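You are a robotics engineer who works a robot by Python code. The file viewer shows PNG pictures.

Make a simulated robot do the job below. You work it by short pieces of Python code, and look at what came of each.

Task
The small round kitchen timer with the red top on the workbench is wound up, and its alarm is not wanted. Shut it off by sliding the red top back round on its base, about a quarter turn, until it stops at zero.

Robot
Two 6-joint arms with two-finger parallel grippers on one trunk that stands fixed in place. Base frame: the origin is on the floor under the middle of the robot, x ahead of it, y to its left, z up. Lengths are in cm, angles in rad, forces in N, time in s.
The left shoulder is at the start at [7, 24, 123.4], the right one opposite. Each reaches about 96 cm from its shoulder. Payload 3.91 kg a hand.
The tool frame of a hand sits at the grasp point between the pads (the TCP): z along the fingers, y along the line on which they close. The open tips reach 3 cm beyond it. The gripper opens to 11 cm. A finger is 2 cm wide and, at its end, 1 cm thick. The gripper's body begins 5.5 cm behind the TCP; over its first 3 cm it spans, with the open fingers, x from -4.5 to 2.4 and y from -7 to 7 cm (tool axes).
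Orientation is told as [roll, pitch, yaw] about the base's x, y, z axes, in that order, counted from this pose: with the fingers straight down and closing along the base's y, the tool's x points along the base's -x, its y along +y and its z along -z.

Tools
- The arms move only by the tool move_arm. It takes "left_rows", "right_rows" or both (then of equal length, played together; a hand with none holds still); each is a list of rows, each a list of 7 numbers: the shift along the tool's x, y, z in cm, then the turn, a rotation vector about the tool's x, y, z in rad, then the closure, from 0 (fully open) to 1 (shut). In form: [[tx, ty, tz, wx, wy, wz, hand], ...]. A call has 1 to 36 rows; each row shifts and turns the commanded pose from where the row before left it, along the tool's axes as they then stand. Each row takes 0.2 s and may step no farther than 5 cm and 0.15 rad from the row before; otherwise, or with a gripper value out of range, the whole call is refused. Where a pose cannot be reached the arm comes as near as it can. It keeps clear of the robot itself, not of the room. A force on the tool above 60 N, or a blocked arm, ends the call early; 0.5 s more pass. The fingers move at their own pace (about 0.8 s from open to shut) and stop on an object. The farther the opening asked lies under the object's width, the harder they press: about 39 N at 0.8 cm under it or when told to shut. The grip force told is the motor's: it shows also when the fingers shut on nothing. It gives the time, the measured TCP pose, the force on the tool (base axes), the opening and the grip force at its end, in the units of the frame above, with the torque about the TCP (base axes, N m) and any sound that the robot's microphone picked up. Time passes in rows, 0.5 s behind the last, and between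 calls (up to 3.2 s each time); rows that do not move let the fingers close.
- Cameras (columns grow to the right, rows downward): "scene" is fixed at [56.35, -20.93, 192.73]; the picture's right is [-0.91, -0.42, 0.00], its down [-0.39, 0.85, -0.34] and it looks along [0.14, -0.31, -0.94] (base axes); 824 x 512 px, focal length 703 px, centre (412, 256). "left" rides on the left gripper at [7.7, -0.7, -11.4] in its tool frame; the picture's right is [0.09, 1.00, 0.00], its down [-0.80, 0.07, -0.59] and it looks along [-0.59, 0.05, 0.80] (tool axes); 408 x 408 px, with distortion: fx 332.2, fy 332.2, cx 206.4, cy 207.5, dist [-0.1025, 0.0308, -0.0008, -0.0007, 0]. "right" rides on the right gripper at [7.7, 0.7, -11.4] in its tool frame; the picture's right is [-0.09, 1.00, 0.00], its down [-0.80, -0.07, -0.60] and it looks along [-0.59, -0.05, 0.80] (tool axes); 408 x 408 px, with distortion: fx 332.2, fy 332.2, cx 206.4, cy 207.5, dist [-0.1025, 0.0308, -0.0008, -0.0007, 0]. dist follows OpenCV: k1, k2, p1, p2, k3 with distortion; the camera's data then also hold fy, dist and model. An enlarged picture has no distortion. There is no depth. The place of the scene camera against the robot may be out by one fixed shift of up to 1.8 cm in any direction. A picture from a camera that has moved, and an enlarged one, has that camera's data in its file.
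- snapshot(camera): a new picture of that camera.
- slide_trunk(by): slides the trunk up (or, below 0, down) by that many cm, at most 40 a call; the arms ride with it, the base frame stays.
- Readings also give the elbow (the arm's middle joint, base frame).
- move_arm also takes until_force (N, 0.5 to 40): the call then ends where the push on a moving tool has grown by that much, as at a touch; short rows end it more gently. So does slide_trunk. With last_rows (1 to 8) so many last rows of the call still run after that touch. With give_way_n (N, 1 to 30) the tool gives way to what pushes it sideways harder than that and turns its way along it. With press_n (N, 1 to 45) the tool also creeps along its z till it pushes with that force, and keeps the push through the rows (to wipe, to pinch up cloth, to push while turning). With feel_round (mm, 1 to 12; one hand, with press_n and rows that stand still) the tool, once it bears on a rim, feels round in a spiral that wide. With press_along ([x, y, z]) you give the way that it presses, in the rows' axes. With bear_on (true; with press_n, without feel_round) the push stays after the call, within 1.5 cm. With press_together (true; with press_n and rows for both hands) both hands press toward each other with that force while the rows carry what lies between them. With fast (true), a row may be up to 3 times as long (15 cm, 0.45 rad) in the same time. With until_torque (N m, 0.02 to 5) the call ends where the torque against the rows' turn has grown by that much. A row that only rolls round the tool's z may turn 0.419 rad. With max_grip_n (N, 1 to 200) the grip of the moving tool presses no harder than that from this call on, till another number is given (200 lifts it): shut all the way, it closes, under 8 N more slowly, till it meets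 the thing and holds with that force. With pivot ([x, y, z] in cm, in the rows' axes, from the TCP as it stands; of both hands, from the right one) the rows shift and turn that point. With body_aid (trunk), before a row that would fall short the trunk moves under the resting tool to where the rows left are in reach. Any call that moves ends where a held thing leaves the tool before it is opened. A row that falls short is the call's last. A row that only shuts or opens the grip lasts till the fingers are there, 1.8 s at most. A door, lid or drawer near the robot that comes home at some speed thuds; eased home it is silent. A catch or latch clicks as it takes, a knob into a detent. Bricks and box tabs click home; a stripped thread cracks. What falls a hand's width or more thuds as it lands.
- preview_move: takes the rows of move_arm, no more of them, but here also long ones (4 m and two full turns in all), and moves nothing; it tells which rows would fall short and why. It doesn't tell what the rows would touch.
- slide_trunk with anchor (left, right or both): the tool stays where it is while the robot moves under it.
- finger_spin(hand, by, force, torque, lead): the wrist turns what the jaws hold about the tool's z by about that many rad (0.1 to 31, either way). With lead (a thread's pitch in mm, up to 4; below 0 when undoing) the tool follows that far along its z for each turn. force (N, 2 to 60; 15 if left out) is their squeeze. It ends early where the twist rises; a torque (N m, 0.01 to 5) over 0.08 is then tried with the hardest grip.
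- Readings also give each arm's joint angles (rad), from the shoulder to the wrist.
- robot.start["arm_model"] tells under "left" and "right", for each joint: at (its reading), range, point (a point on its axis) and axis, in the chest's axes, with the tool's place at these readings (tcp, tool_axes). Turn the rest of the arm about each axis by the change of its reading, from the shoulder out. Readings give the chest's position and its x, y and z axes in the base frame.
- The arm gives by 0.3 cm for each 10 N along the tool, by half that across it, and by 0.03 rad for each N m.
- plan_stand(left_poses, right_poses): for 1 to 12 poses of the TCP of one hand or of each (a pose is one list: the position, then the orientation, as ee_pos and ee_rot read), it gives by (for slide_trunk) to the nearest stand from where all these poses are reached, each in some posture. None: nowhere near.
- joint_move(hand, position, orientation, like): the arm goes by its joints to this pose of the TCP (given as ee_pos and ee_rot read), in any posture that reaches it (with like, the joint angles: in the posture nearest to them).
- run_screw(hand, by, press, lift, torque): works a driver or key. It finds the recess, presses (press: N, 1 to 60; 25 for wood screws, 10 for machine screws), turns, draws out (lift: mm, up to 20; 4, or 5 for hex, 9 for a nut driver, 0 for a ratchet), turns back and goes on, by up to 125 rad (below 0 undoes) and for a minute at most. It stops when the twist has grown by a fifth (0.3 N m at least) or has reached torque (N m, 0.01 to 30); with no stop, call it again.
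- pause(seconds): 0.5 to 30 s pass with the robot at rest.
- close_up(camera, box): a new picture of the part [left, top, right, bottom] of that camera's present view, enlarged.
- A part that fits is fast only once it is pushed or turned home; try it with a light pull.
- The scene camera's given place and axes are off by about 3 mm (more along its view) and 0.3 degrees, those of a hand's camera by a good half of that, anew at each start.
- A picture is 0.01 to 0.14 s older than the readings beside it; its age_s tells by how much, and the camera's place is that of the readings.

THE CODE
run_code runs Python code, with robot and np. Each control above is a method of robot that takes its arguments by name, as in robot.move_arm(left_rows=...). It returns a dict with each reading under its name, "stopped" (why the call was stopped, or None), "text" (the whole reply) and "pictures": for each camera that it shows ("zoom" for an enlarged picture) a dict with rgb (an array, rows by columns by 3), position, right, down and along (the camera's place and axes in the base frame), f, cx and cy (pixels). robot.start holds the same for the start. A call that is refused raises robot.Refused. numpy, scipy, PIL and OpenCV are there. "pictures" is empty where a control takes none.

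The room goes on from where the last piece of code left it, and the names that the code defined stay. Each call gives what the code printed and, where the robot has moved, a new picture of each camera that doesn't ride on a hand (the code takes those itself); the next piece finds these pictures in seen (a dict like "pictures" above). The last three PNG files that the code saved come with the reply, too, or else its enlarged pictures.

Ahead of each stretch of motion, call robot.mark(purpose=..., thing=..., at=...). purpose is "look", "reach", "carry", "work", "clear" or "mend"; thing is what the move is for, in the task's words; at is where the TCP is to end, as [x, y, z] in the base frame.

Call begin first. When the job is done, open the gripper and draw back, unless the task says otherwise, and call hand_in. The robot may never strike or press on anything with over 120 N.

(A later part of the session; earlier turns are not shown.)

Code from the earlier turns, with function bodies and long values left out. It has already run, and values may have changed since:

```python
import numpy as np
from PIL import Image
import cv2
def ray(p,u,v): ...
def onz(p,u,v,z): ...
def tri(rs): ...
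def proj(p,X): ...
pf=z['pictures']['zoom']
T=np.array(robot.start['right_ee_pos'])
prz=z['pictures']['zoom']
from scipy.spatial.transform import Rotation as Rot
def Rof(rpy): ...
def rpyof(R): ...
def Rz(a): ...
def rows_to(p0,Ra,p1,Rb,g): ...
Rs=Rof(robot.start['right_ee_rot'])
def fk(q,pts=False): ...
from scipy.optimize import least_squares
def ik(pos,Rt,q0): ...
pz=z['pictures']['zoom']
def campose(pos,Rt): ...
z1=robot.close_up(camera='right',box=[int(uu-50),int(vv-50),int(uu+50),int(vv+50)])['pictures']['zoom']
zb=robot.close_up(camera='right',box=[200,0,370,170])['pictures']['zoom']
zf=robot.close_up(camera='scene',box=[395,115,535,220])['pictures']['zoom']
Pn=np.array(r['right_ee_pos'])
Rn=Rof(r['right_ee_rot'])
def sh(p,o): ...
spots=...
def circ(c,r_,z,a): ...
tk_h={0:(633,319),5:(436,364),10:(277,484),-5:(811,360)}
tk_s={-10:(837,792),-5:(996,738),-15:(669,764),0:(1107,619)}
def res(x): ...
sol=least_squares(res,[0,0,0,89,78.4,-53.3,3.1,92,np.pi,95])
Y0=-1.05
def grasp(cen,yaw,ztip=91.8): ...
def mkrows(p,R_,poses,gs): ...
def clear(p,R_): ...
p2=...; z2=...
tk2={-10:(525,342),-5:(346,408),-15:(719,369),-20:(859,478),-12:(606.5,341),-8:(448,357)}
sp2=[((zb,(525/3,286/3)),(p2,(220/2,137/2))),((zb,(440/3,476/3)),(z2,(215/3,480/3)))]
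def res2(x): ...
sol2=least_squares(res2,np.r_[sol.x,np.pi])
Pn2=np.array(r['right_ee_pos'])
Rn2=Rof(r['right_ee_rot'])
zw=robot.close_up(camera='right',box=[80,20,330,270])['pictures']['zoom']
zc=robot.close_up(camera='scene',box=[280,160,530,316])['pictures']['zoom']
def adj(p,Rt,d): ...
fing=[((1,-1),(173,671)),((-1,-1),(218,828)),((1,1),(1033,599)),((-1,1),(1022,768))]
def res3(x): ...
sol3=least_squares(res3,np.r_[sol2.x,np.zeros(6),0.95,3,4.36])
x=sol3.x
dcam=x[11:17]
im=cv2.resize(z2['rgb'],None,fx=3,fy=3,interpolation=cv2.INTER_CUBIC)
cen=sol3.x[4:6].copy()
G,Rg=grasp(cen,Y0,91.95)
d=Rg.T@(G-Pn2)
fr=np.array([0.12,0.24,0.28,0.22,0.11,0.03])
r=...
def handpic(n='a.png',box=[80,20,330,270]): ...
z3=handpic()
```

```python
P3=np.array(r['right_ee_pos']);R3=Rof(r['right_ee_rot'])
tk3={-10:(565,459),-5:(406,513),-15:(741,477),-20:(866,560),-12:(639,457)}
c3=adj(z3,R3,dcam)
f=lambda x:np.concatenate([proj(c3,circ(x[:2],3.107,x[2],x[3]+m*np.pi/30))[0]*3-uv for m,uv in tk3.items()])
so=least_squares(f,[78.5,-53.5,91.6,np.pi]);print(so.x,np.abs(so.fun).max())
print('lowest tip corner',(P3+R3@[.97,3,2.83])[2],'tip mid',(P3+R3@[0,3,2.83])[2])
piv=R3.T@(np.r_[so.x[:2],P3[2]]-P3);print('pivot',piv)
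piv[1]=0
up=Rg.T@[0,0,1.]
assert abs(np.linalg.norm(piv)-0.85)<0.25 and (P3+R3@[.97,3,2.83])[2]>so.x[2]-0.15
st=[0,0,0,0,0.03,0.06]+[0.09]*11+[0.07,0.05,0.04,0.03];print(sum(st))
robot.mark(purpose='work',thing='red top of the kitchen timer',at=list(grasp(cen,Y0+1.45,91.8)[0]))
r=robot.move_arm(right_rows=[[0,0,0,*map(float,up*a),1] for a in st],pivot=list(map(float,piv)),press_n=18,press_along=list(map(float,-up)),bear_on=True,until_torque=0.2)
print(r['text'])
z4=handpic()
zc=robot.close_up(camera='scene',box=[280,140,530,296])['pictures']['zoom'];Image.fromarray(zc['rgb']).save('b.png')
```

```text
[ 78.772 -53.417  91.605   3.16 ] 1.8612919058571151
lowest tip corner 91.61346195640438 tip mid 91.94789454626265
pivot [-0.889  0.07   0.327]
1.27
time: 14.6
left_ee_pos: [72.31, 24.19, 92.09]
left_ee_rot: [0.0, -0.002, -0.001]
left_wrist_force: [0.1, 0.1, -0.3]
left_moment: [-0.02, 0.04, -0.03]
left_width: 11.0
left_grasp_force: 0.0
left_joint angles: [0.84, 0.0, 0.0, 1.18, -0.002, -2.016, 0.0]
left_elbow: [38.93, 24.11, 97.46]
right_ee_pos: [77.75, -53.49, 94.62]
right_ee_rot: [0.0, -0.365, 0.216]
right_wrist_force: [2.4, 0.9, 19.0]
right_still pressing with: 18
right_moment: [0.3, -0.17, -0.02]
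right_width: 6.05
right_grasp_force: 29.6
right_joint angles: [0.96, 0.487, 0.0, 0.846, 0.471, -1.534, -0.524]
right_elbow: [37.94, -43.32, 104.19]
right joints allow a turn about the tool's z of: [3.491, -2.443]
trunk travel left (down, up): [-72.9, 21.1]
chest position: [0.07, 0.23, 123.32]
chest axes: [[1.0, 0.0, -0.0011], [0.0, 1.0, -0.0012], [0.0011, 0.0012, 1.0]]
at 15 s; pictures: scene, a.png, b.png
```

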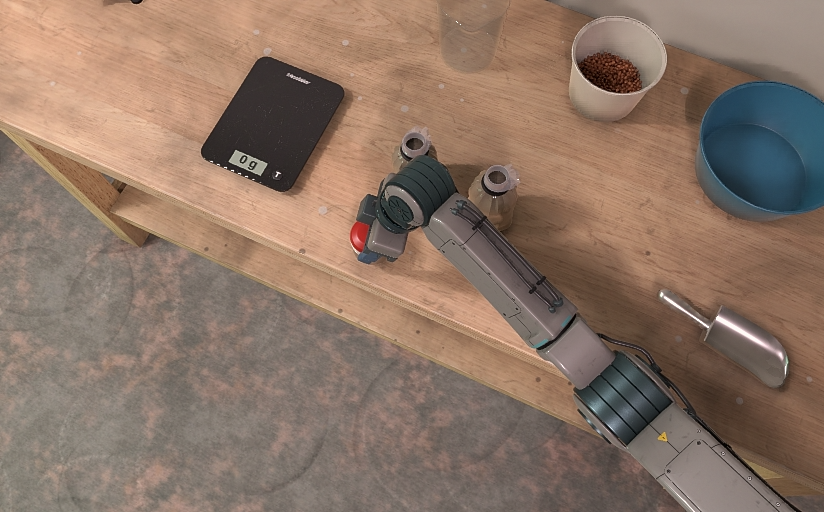

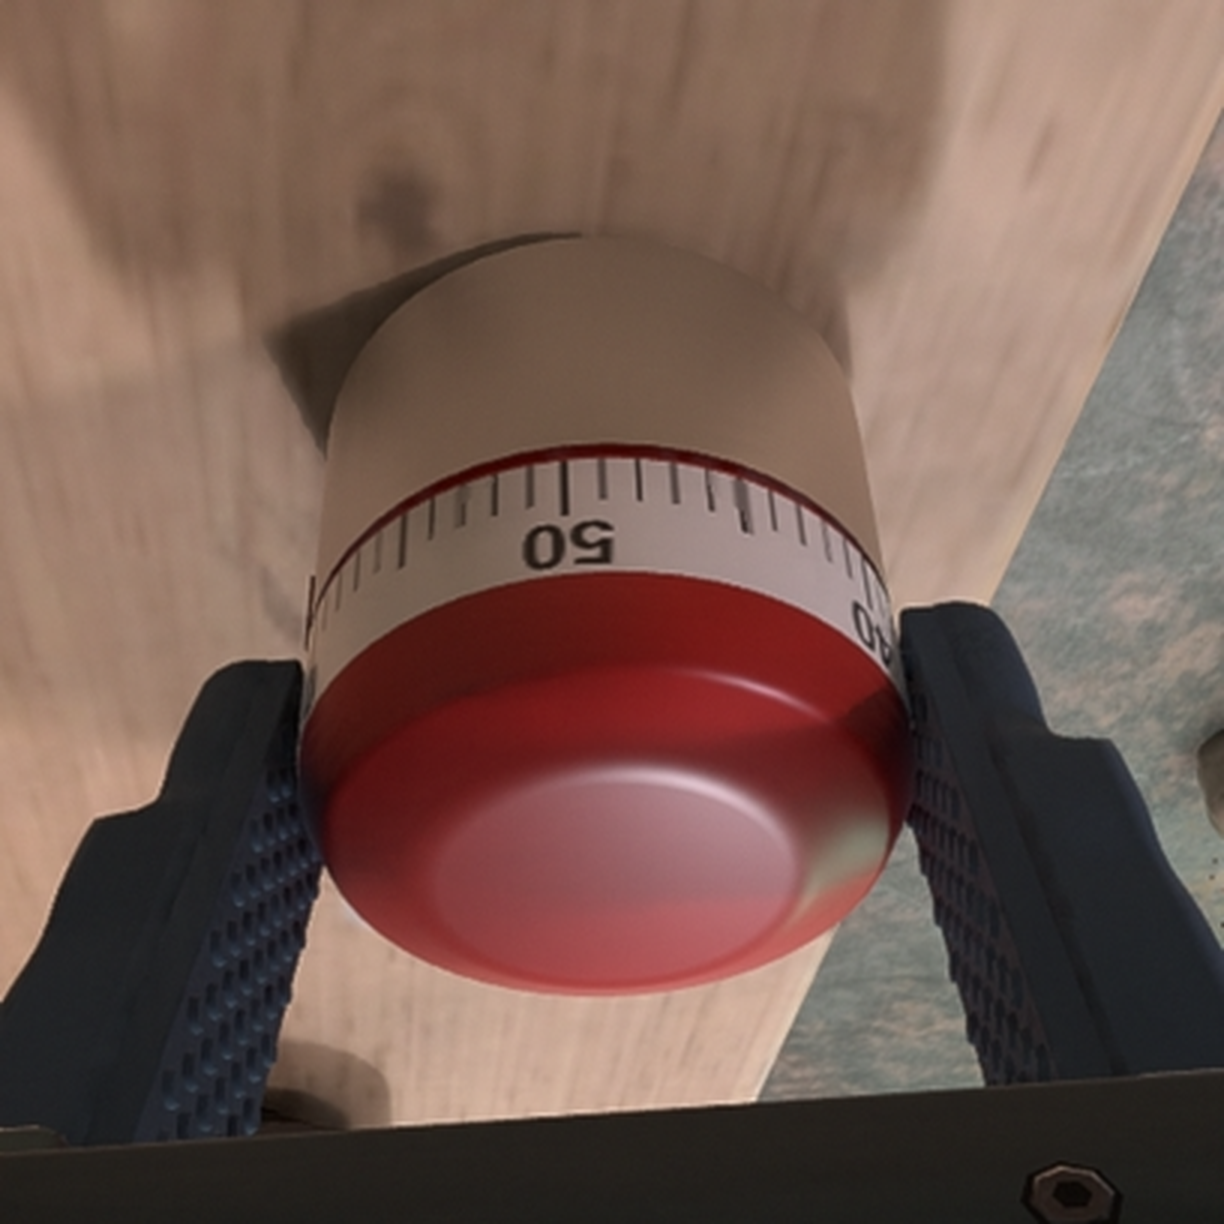

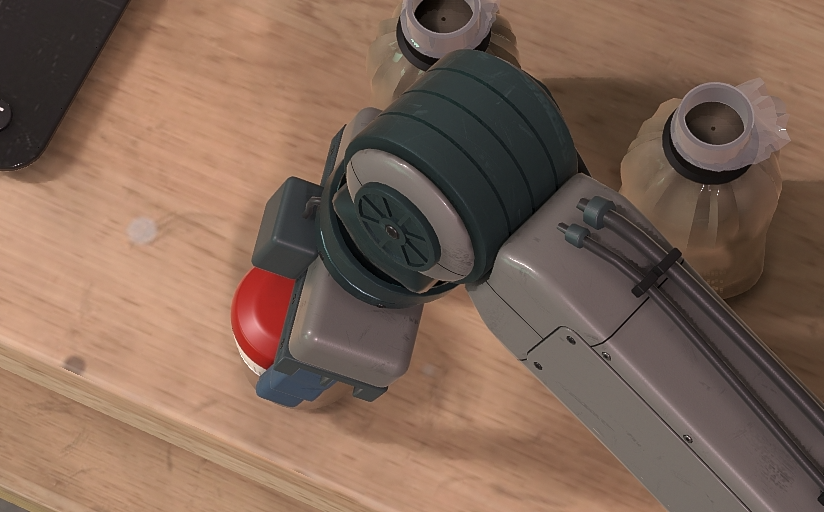

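```python
st=[0.03,0.04,0.04,0.03]+[0.015]*10;print(sum(st))
r=robot.move_arm(right_rows=[[0,0,0,*map(float,up*a),1] for a in st],pivot=list(map(float,piv)),press_n=18,press_along=list(map(float,-up)),bear_on=True,until_torque=0.12)
print(r['stopped']);print(r['text'])
z5=handpic()
z6=handpic('b.png',[125,100,205,180])
```

```text
0.29
stopped in row 14 (right hand): the torque grew by the amount asked; the commanded pose is now the measured one
time: 18.1
left_ee_pos: [72.49, 23.87, 92.14]
left_ee_rot: [0.001, 0.0, -0.001]
left_wrist_force: [0.1, 0.6, -0.5]
left_moment: [0.02, 0.0, 0.04]
left_width: 11.0
left_grasp_force: 0.0
left_joint angles: [0.84, 0.0, 0.0, 1.182, -0.002, -2.018, 0.0]
left_elbow: [38.93, 24.11, 97.46]
right_ee_pos: [77.95, -53.8, 94.54]
right_ee_rot: [0.003, -0.367, 0.492]
right_wrist_force: [-1.6, 2.2, 7.1]
right_moment: [-0.01, 0.09, -0.06]
right_width: 6.05
right_grasp_force: 29.8
right_joint angles: [1.019, 0.499, 0.0, 0.737, 0.539, -1.559, -0.834]
right_elbow: [38.59, -43.52, 106.34]
right joints allow a turn about the tool's z of: [3.84, -2.094]
trunk travel left (down, up): [-72.9, 21.1]
chest position: [0.45, -0.05, 123.36]
chest axes: [[1.0, -0.0001, -0.0033], [0.0001, 1.0, 0.0004], [0.0033, -0.0004, 1.0]]
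stopped in row 14 (right hand): the torque grew by the amount asked; the commanded pose is now the measured one
at 18 s; pictures: scene, a.png, b.png
```

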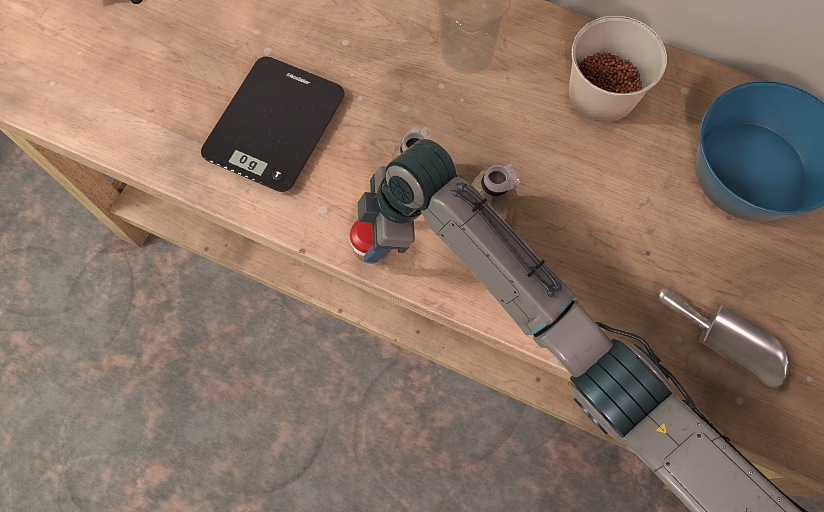

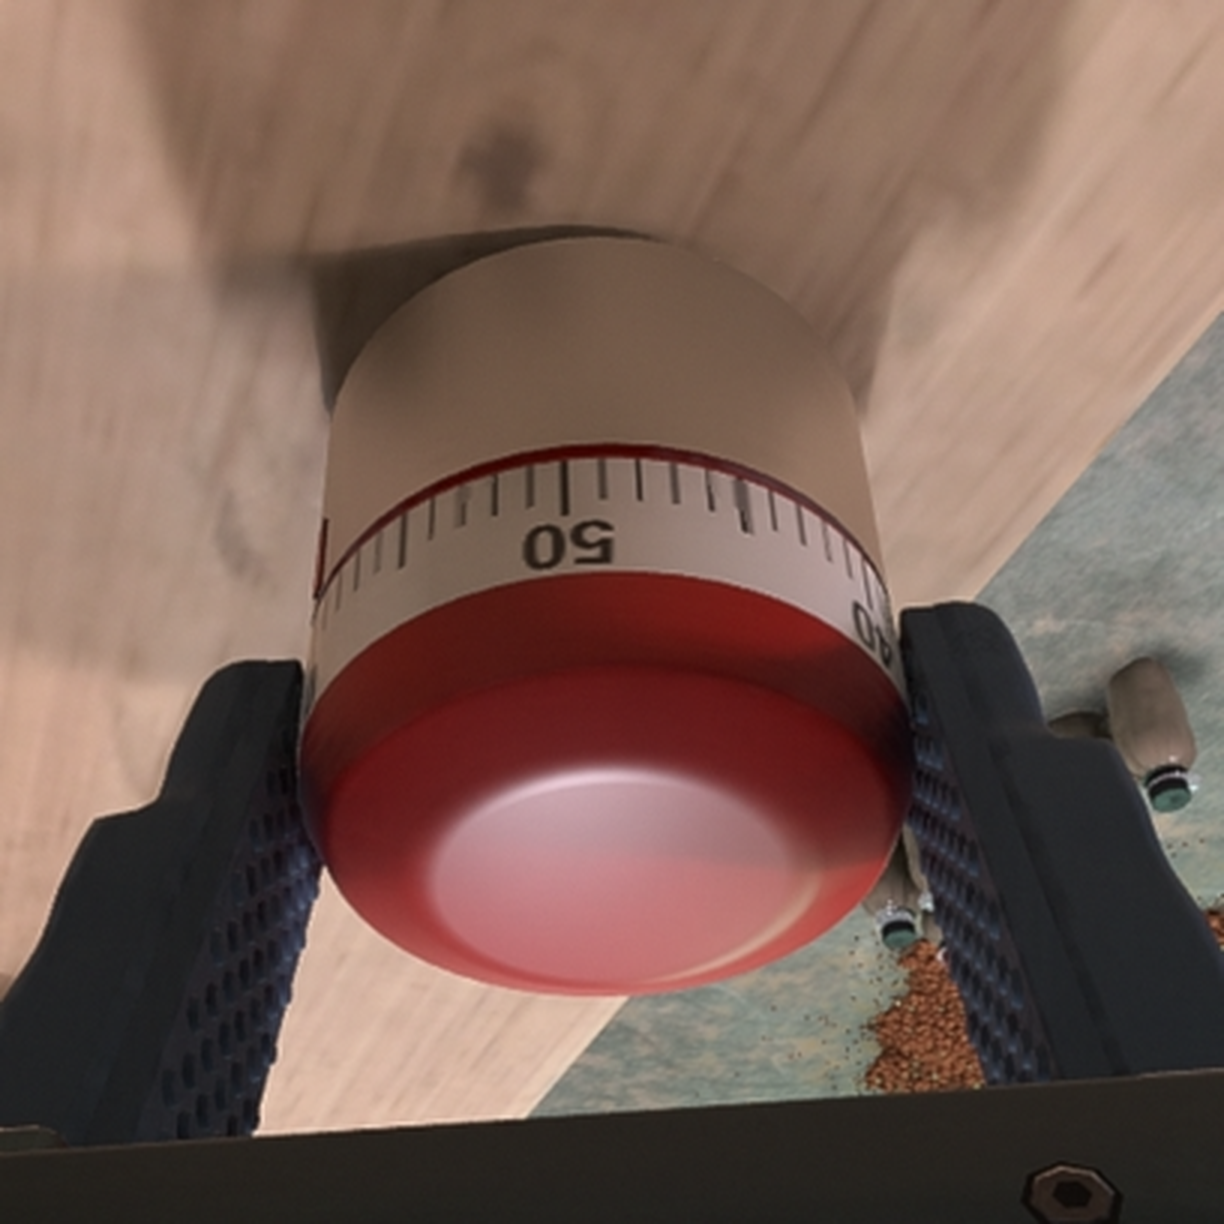

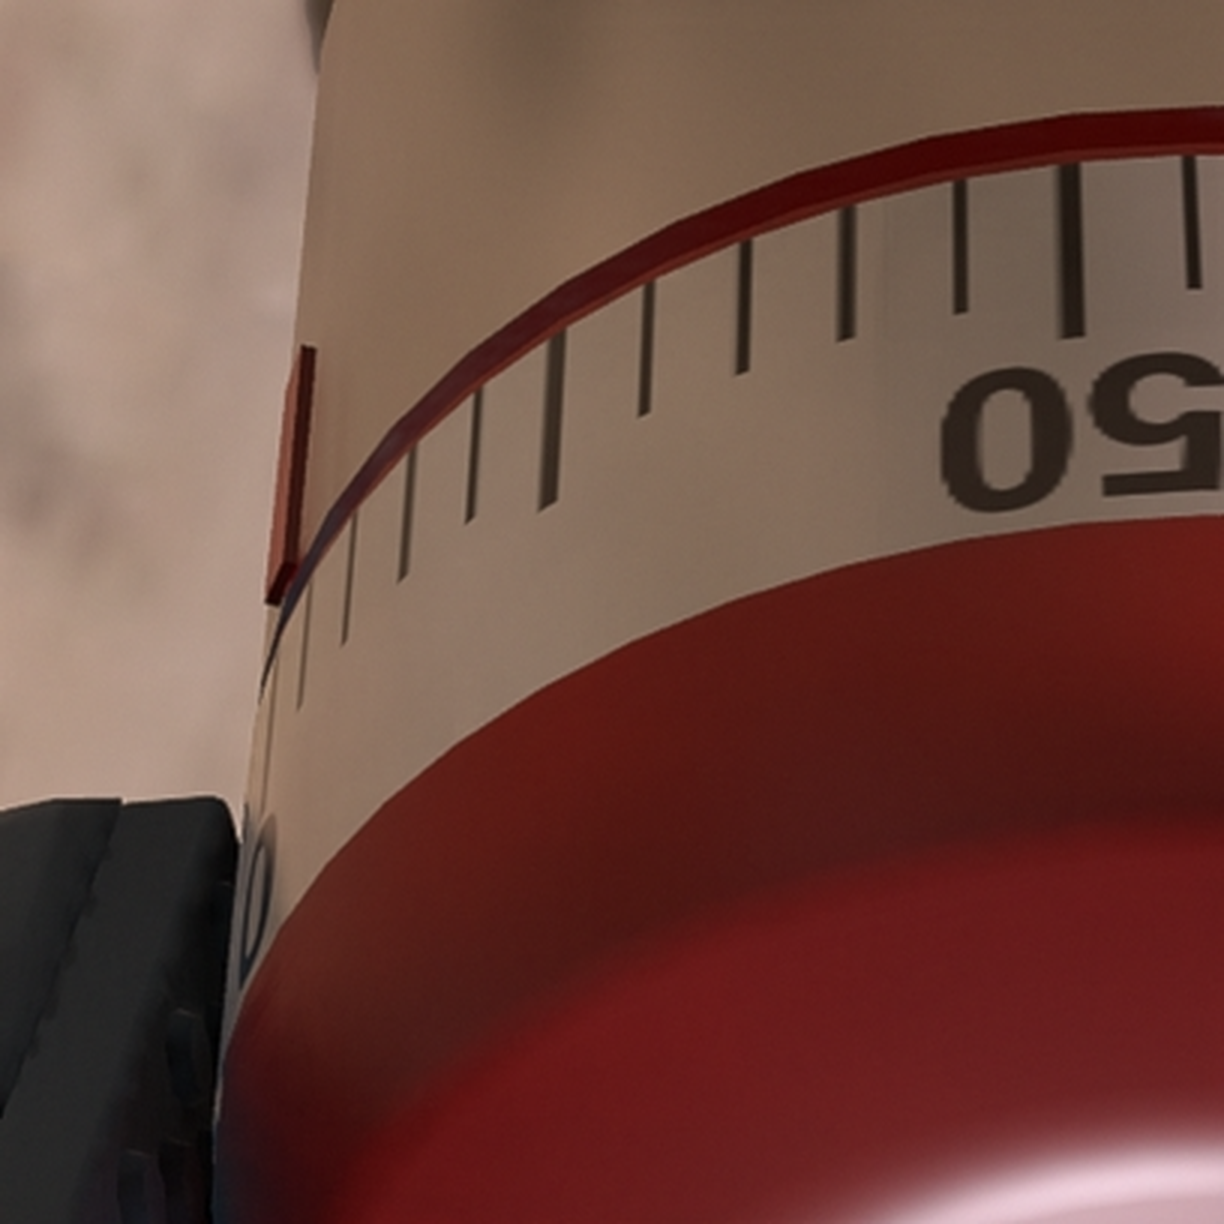

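```python
P5=np.array(r['right_ee_pos']);R5=Rof(r['right_ee_rot'])
END=P5+[-8,1,14];ctrl=P5+[-1,0,8]
N=8;ts=[(lambda t:t*t*(3-2*t))(i/N) for i in range(1,N+1)]
poses=[(P5,R5)]*4+[((1-t)**2*P5+2*t*(1-t)*ctrl+t*t*END,R5) for t in ts]
rows=mkrows(P5,R5,poses,[.27]*4+[.27,.27,.27,.2,.1,0,0,0])
pv=robot.preview_move(right_rows=rows);print(pv['text'])
assert 'short' not in pv['text']
robot.mark(purpose='clear',thing='kitchen timer',at=list(END))
r=robot.move_arm(right_rows=rows);print(r['text'])
p7=robot.snapshot(camera='right')['pictures']['right']
uu,vv=proj(p7,[*cen,91.5])[0];t0=max(0,int(vv-50))
z7=handpic('a.png',[int(uu-50),t0,int(uu+50),t0+100])
z8=robot.close_up(camera='scene',box=[338,208,406,272])['pictures']['zoom']
Image.fromarray(np.vstack([pz['rgb'],z8['rgb']])).save('b.png')
Image.fromarray(p7['rgb']).resize((816,816),Image.LANCZOS).save('c.png')
print(proj(p7,[77.375,-66.286,101.875])*2,proj(p7,[64.216,-66.219,101.782])*2)
```

```text
every row is in reach
time: 21.7
left_ee_pos: [72.49, 23.83, 92.14]
left_ee_rot: [0.001, 0.0, -0.001]
left_wrist_force: [1.1, -0.5, -0.2]
left_moment: [0.0, -0.01, -0.02]
left_width: 11.0
left_grasp_force: 0.0
left_joint angles: [0.838, 0.0, 0.0, 1.185, -0.002, -2.019, 0.0]
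left_elbow: [38.93, 24.11, 97.46]
right_ee_pos: [70.05, -52.74, 108.44]
right_ee_rot: [0.001, -0.366, 0.487]
right_wrist_force: [-0.6, 0.5, 1.3]
right_moment: [0.0, -0.02, 0.01]
right_width: 10.94
right_grasp_force: 0.0
right_joint angles: [0.946, 0.625, 0.0, 1.248, 0.709, -1.943, -0.599]
right_elbow: [35.28, -47.88, 105.7]
right joints allow a turn about the tool's z of: [3.491, -2.269]
trunk travel left (down, up): [-72.9, 21.1]
chest position: [0.47, -0.11, 123.32]
chest axes: [[1.0, 0.0, -0.0039], [0.0, 1.0, 0.0011], [0.0039, -0.0011, 1.0]]
[[-122.54   249.562]] [[-455.195 -550.861]]
at 22 s; pictures: scene, a.png, b.png, c.png
```

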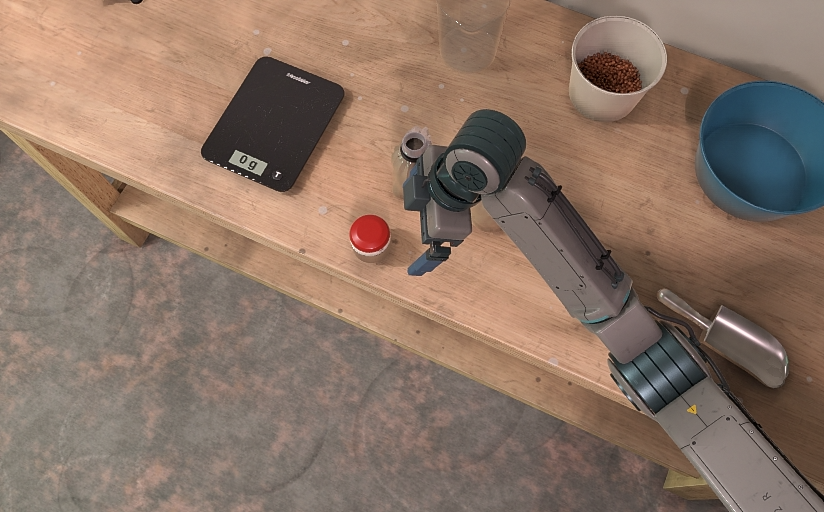

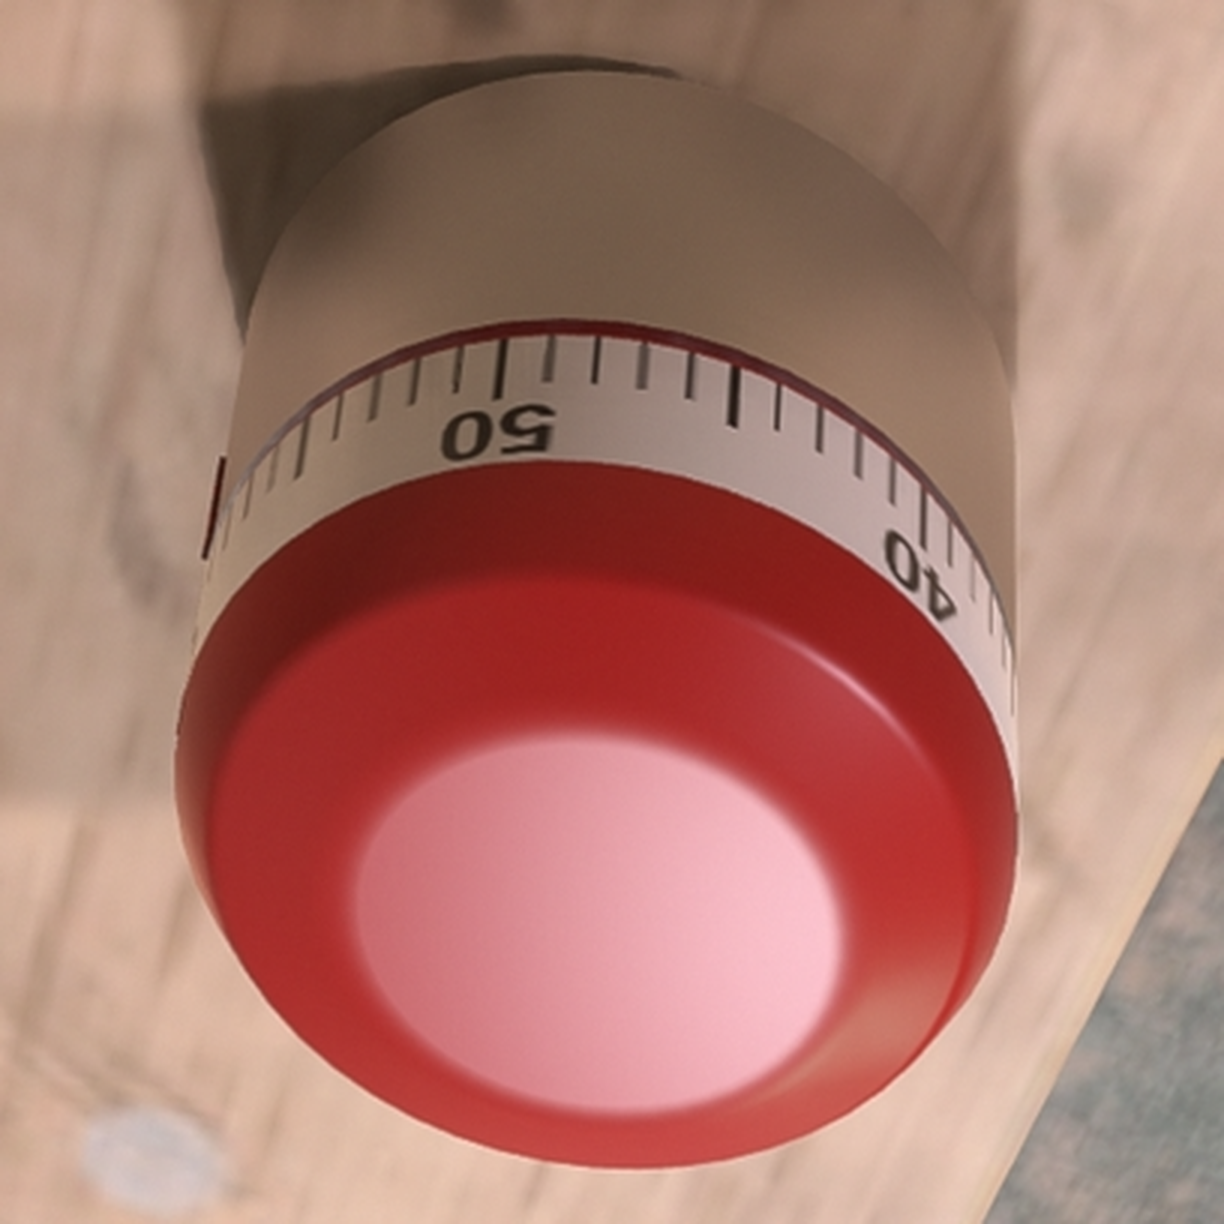

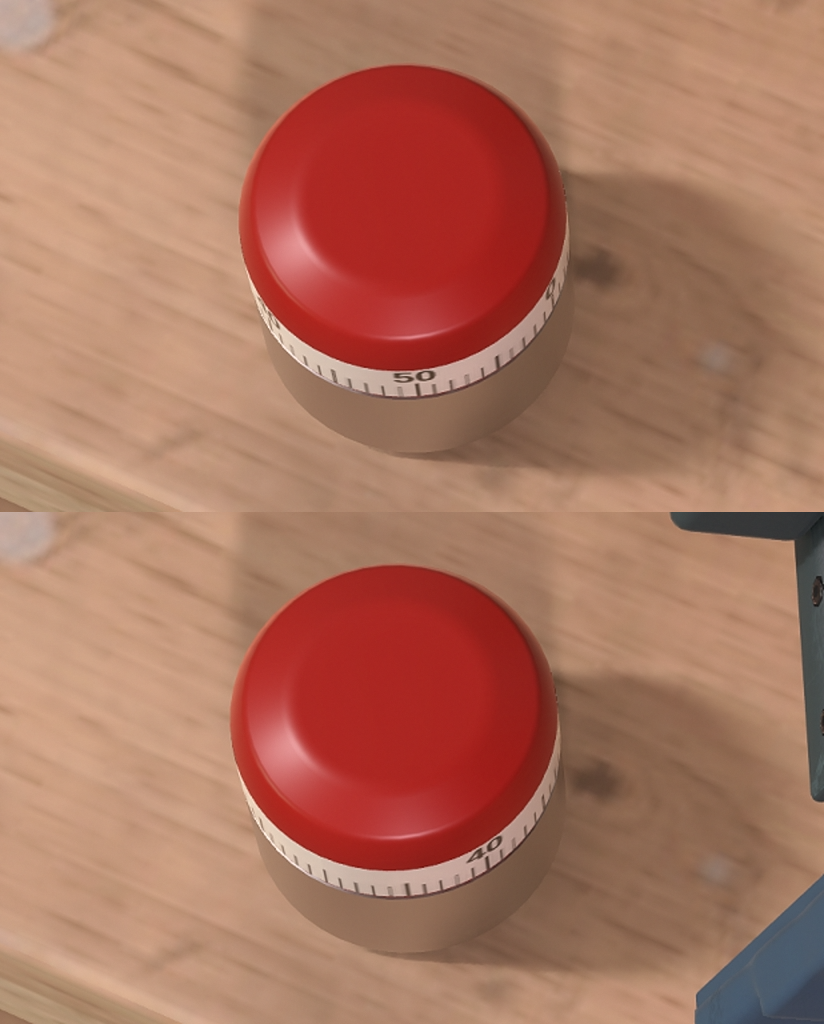

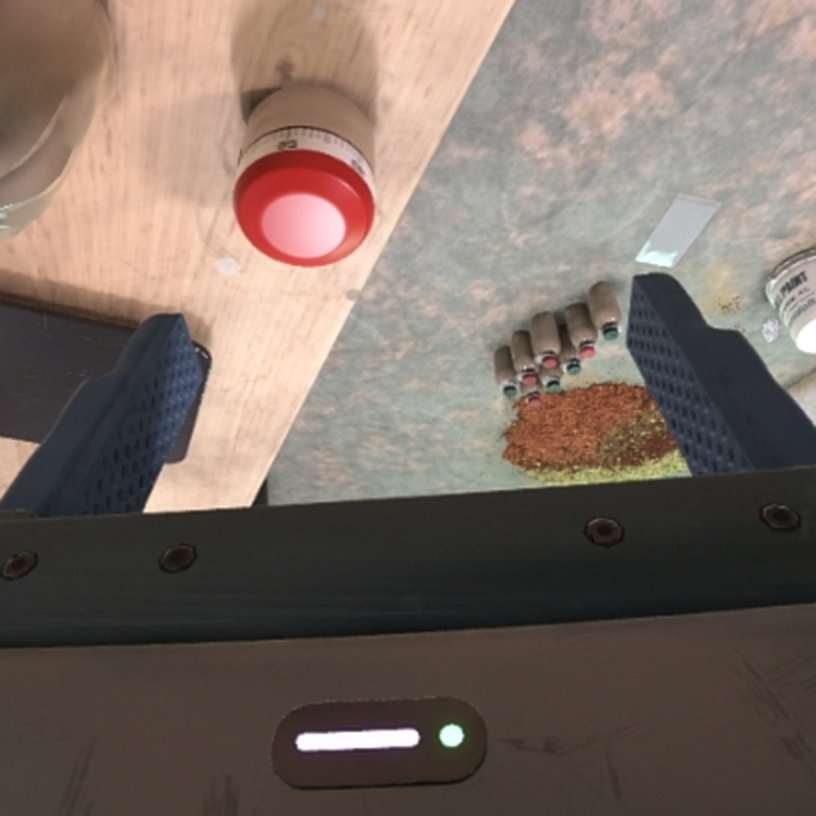

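```python
R7=Rof(r['right_ee_rot']);c7=adj(z7,R7,dcam)
tk7={-10:(504,340),-5:(308,418),-15:(737,366),-20:(924,487)}
def fit(cam,tk,a):
    f=lambda x:np.concatenate([proj(cam,circ(x[:2],3.107,x[2],x[3]+m*np.pi/30))[0]*3-uv for m,uv in tk.items()])
    return least_squares(f,[78.5,-53.5,91.6,a]).x
def ptr(cam,x,uv,m0):
    return least_squares(lambda m:proj(cam,circ(x[:2],3.16,x[2]-0.17,x[3]+m[0]*np.pi/30))[0]*3-uv,[m0]).x
x7=fit(c7,tk7,4.7);print(x7,'pointer now (min)',ptr(c7,x7,(207,550),0))
c1=adj(z1,Rn,dcam);x1=fit(c1,tk_h,3.14);print(x1,'pointer before',ptr(c1,x1,(199,596),14))
```

```text
[ 78.921 -53.261  91.516   4.704] pointer now (min) [-0.185]
[ 78.557 -53.425  91.544   3.151] pointer before [14.376]
at 22 s; pictures: none, as the robot has not moved
```

Request:
hand_in()

```text
Handed in.
```

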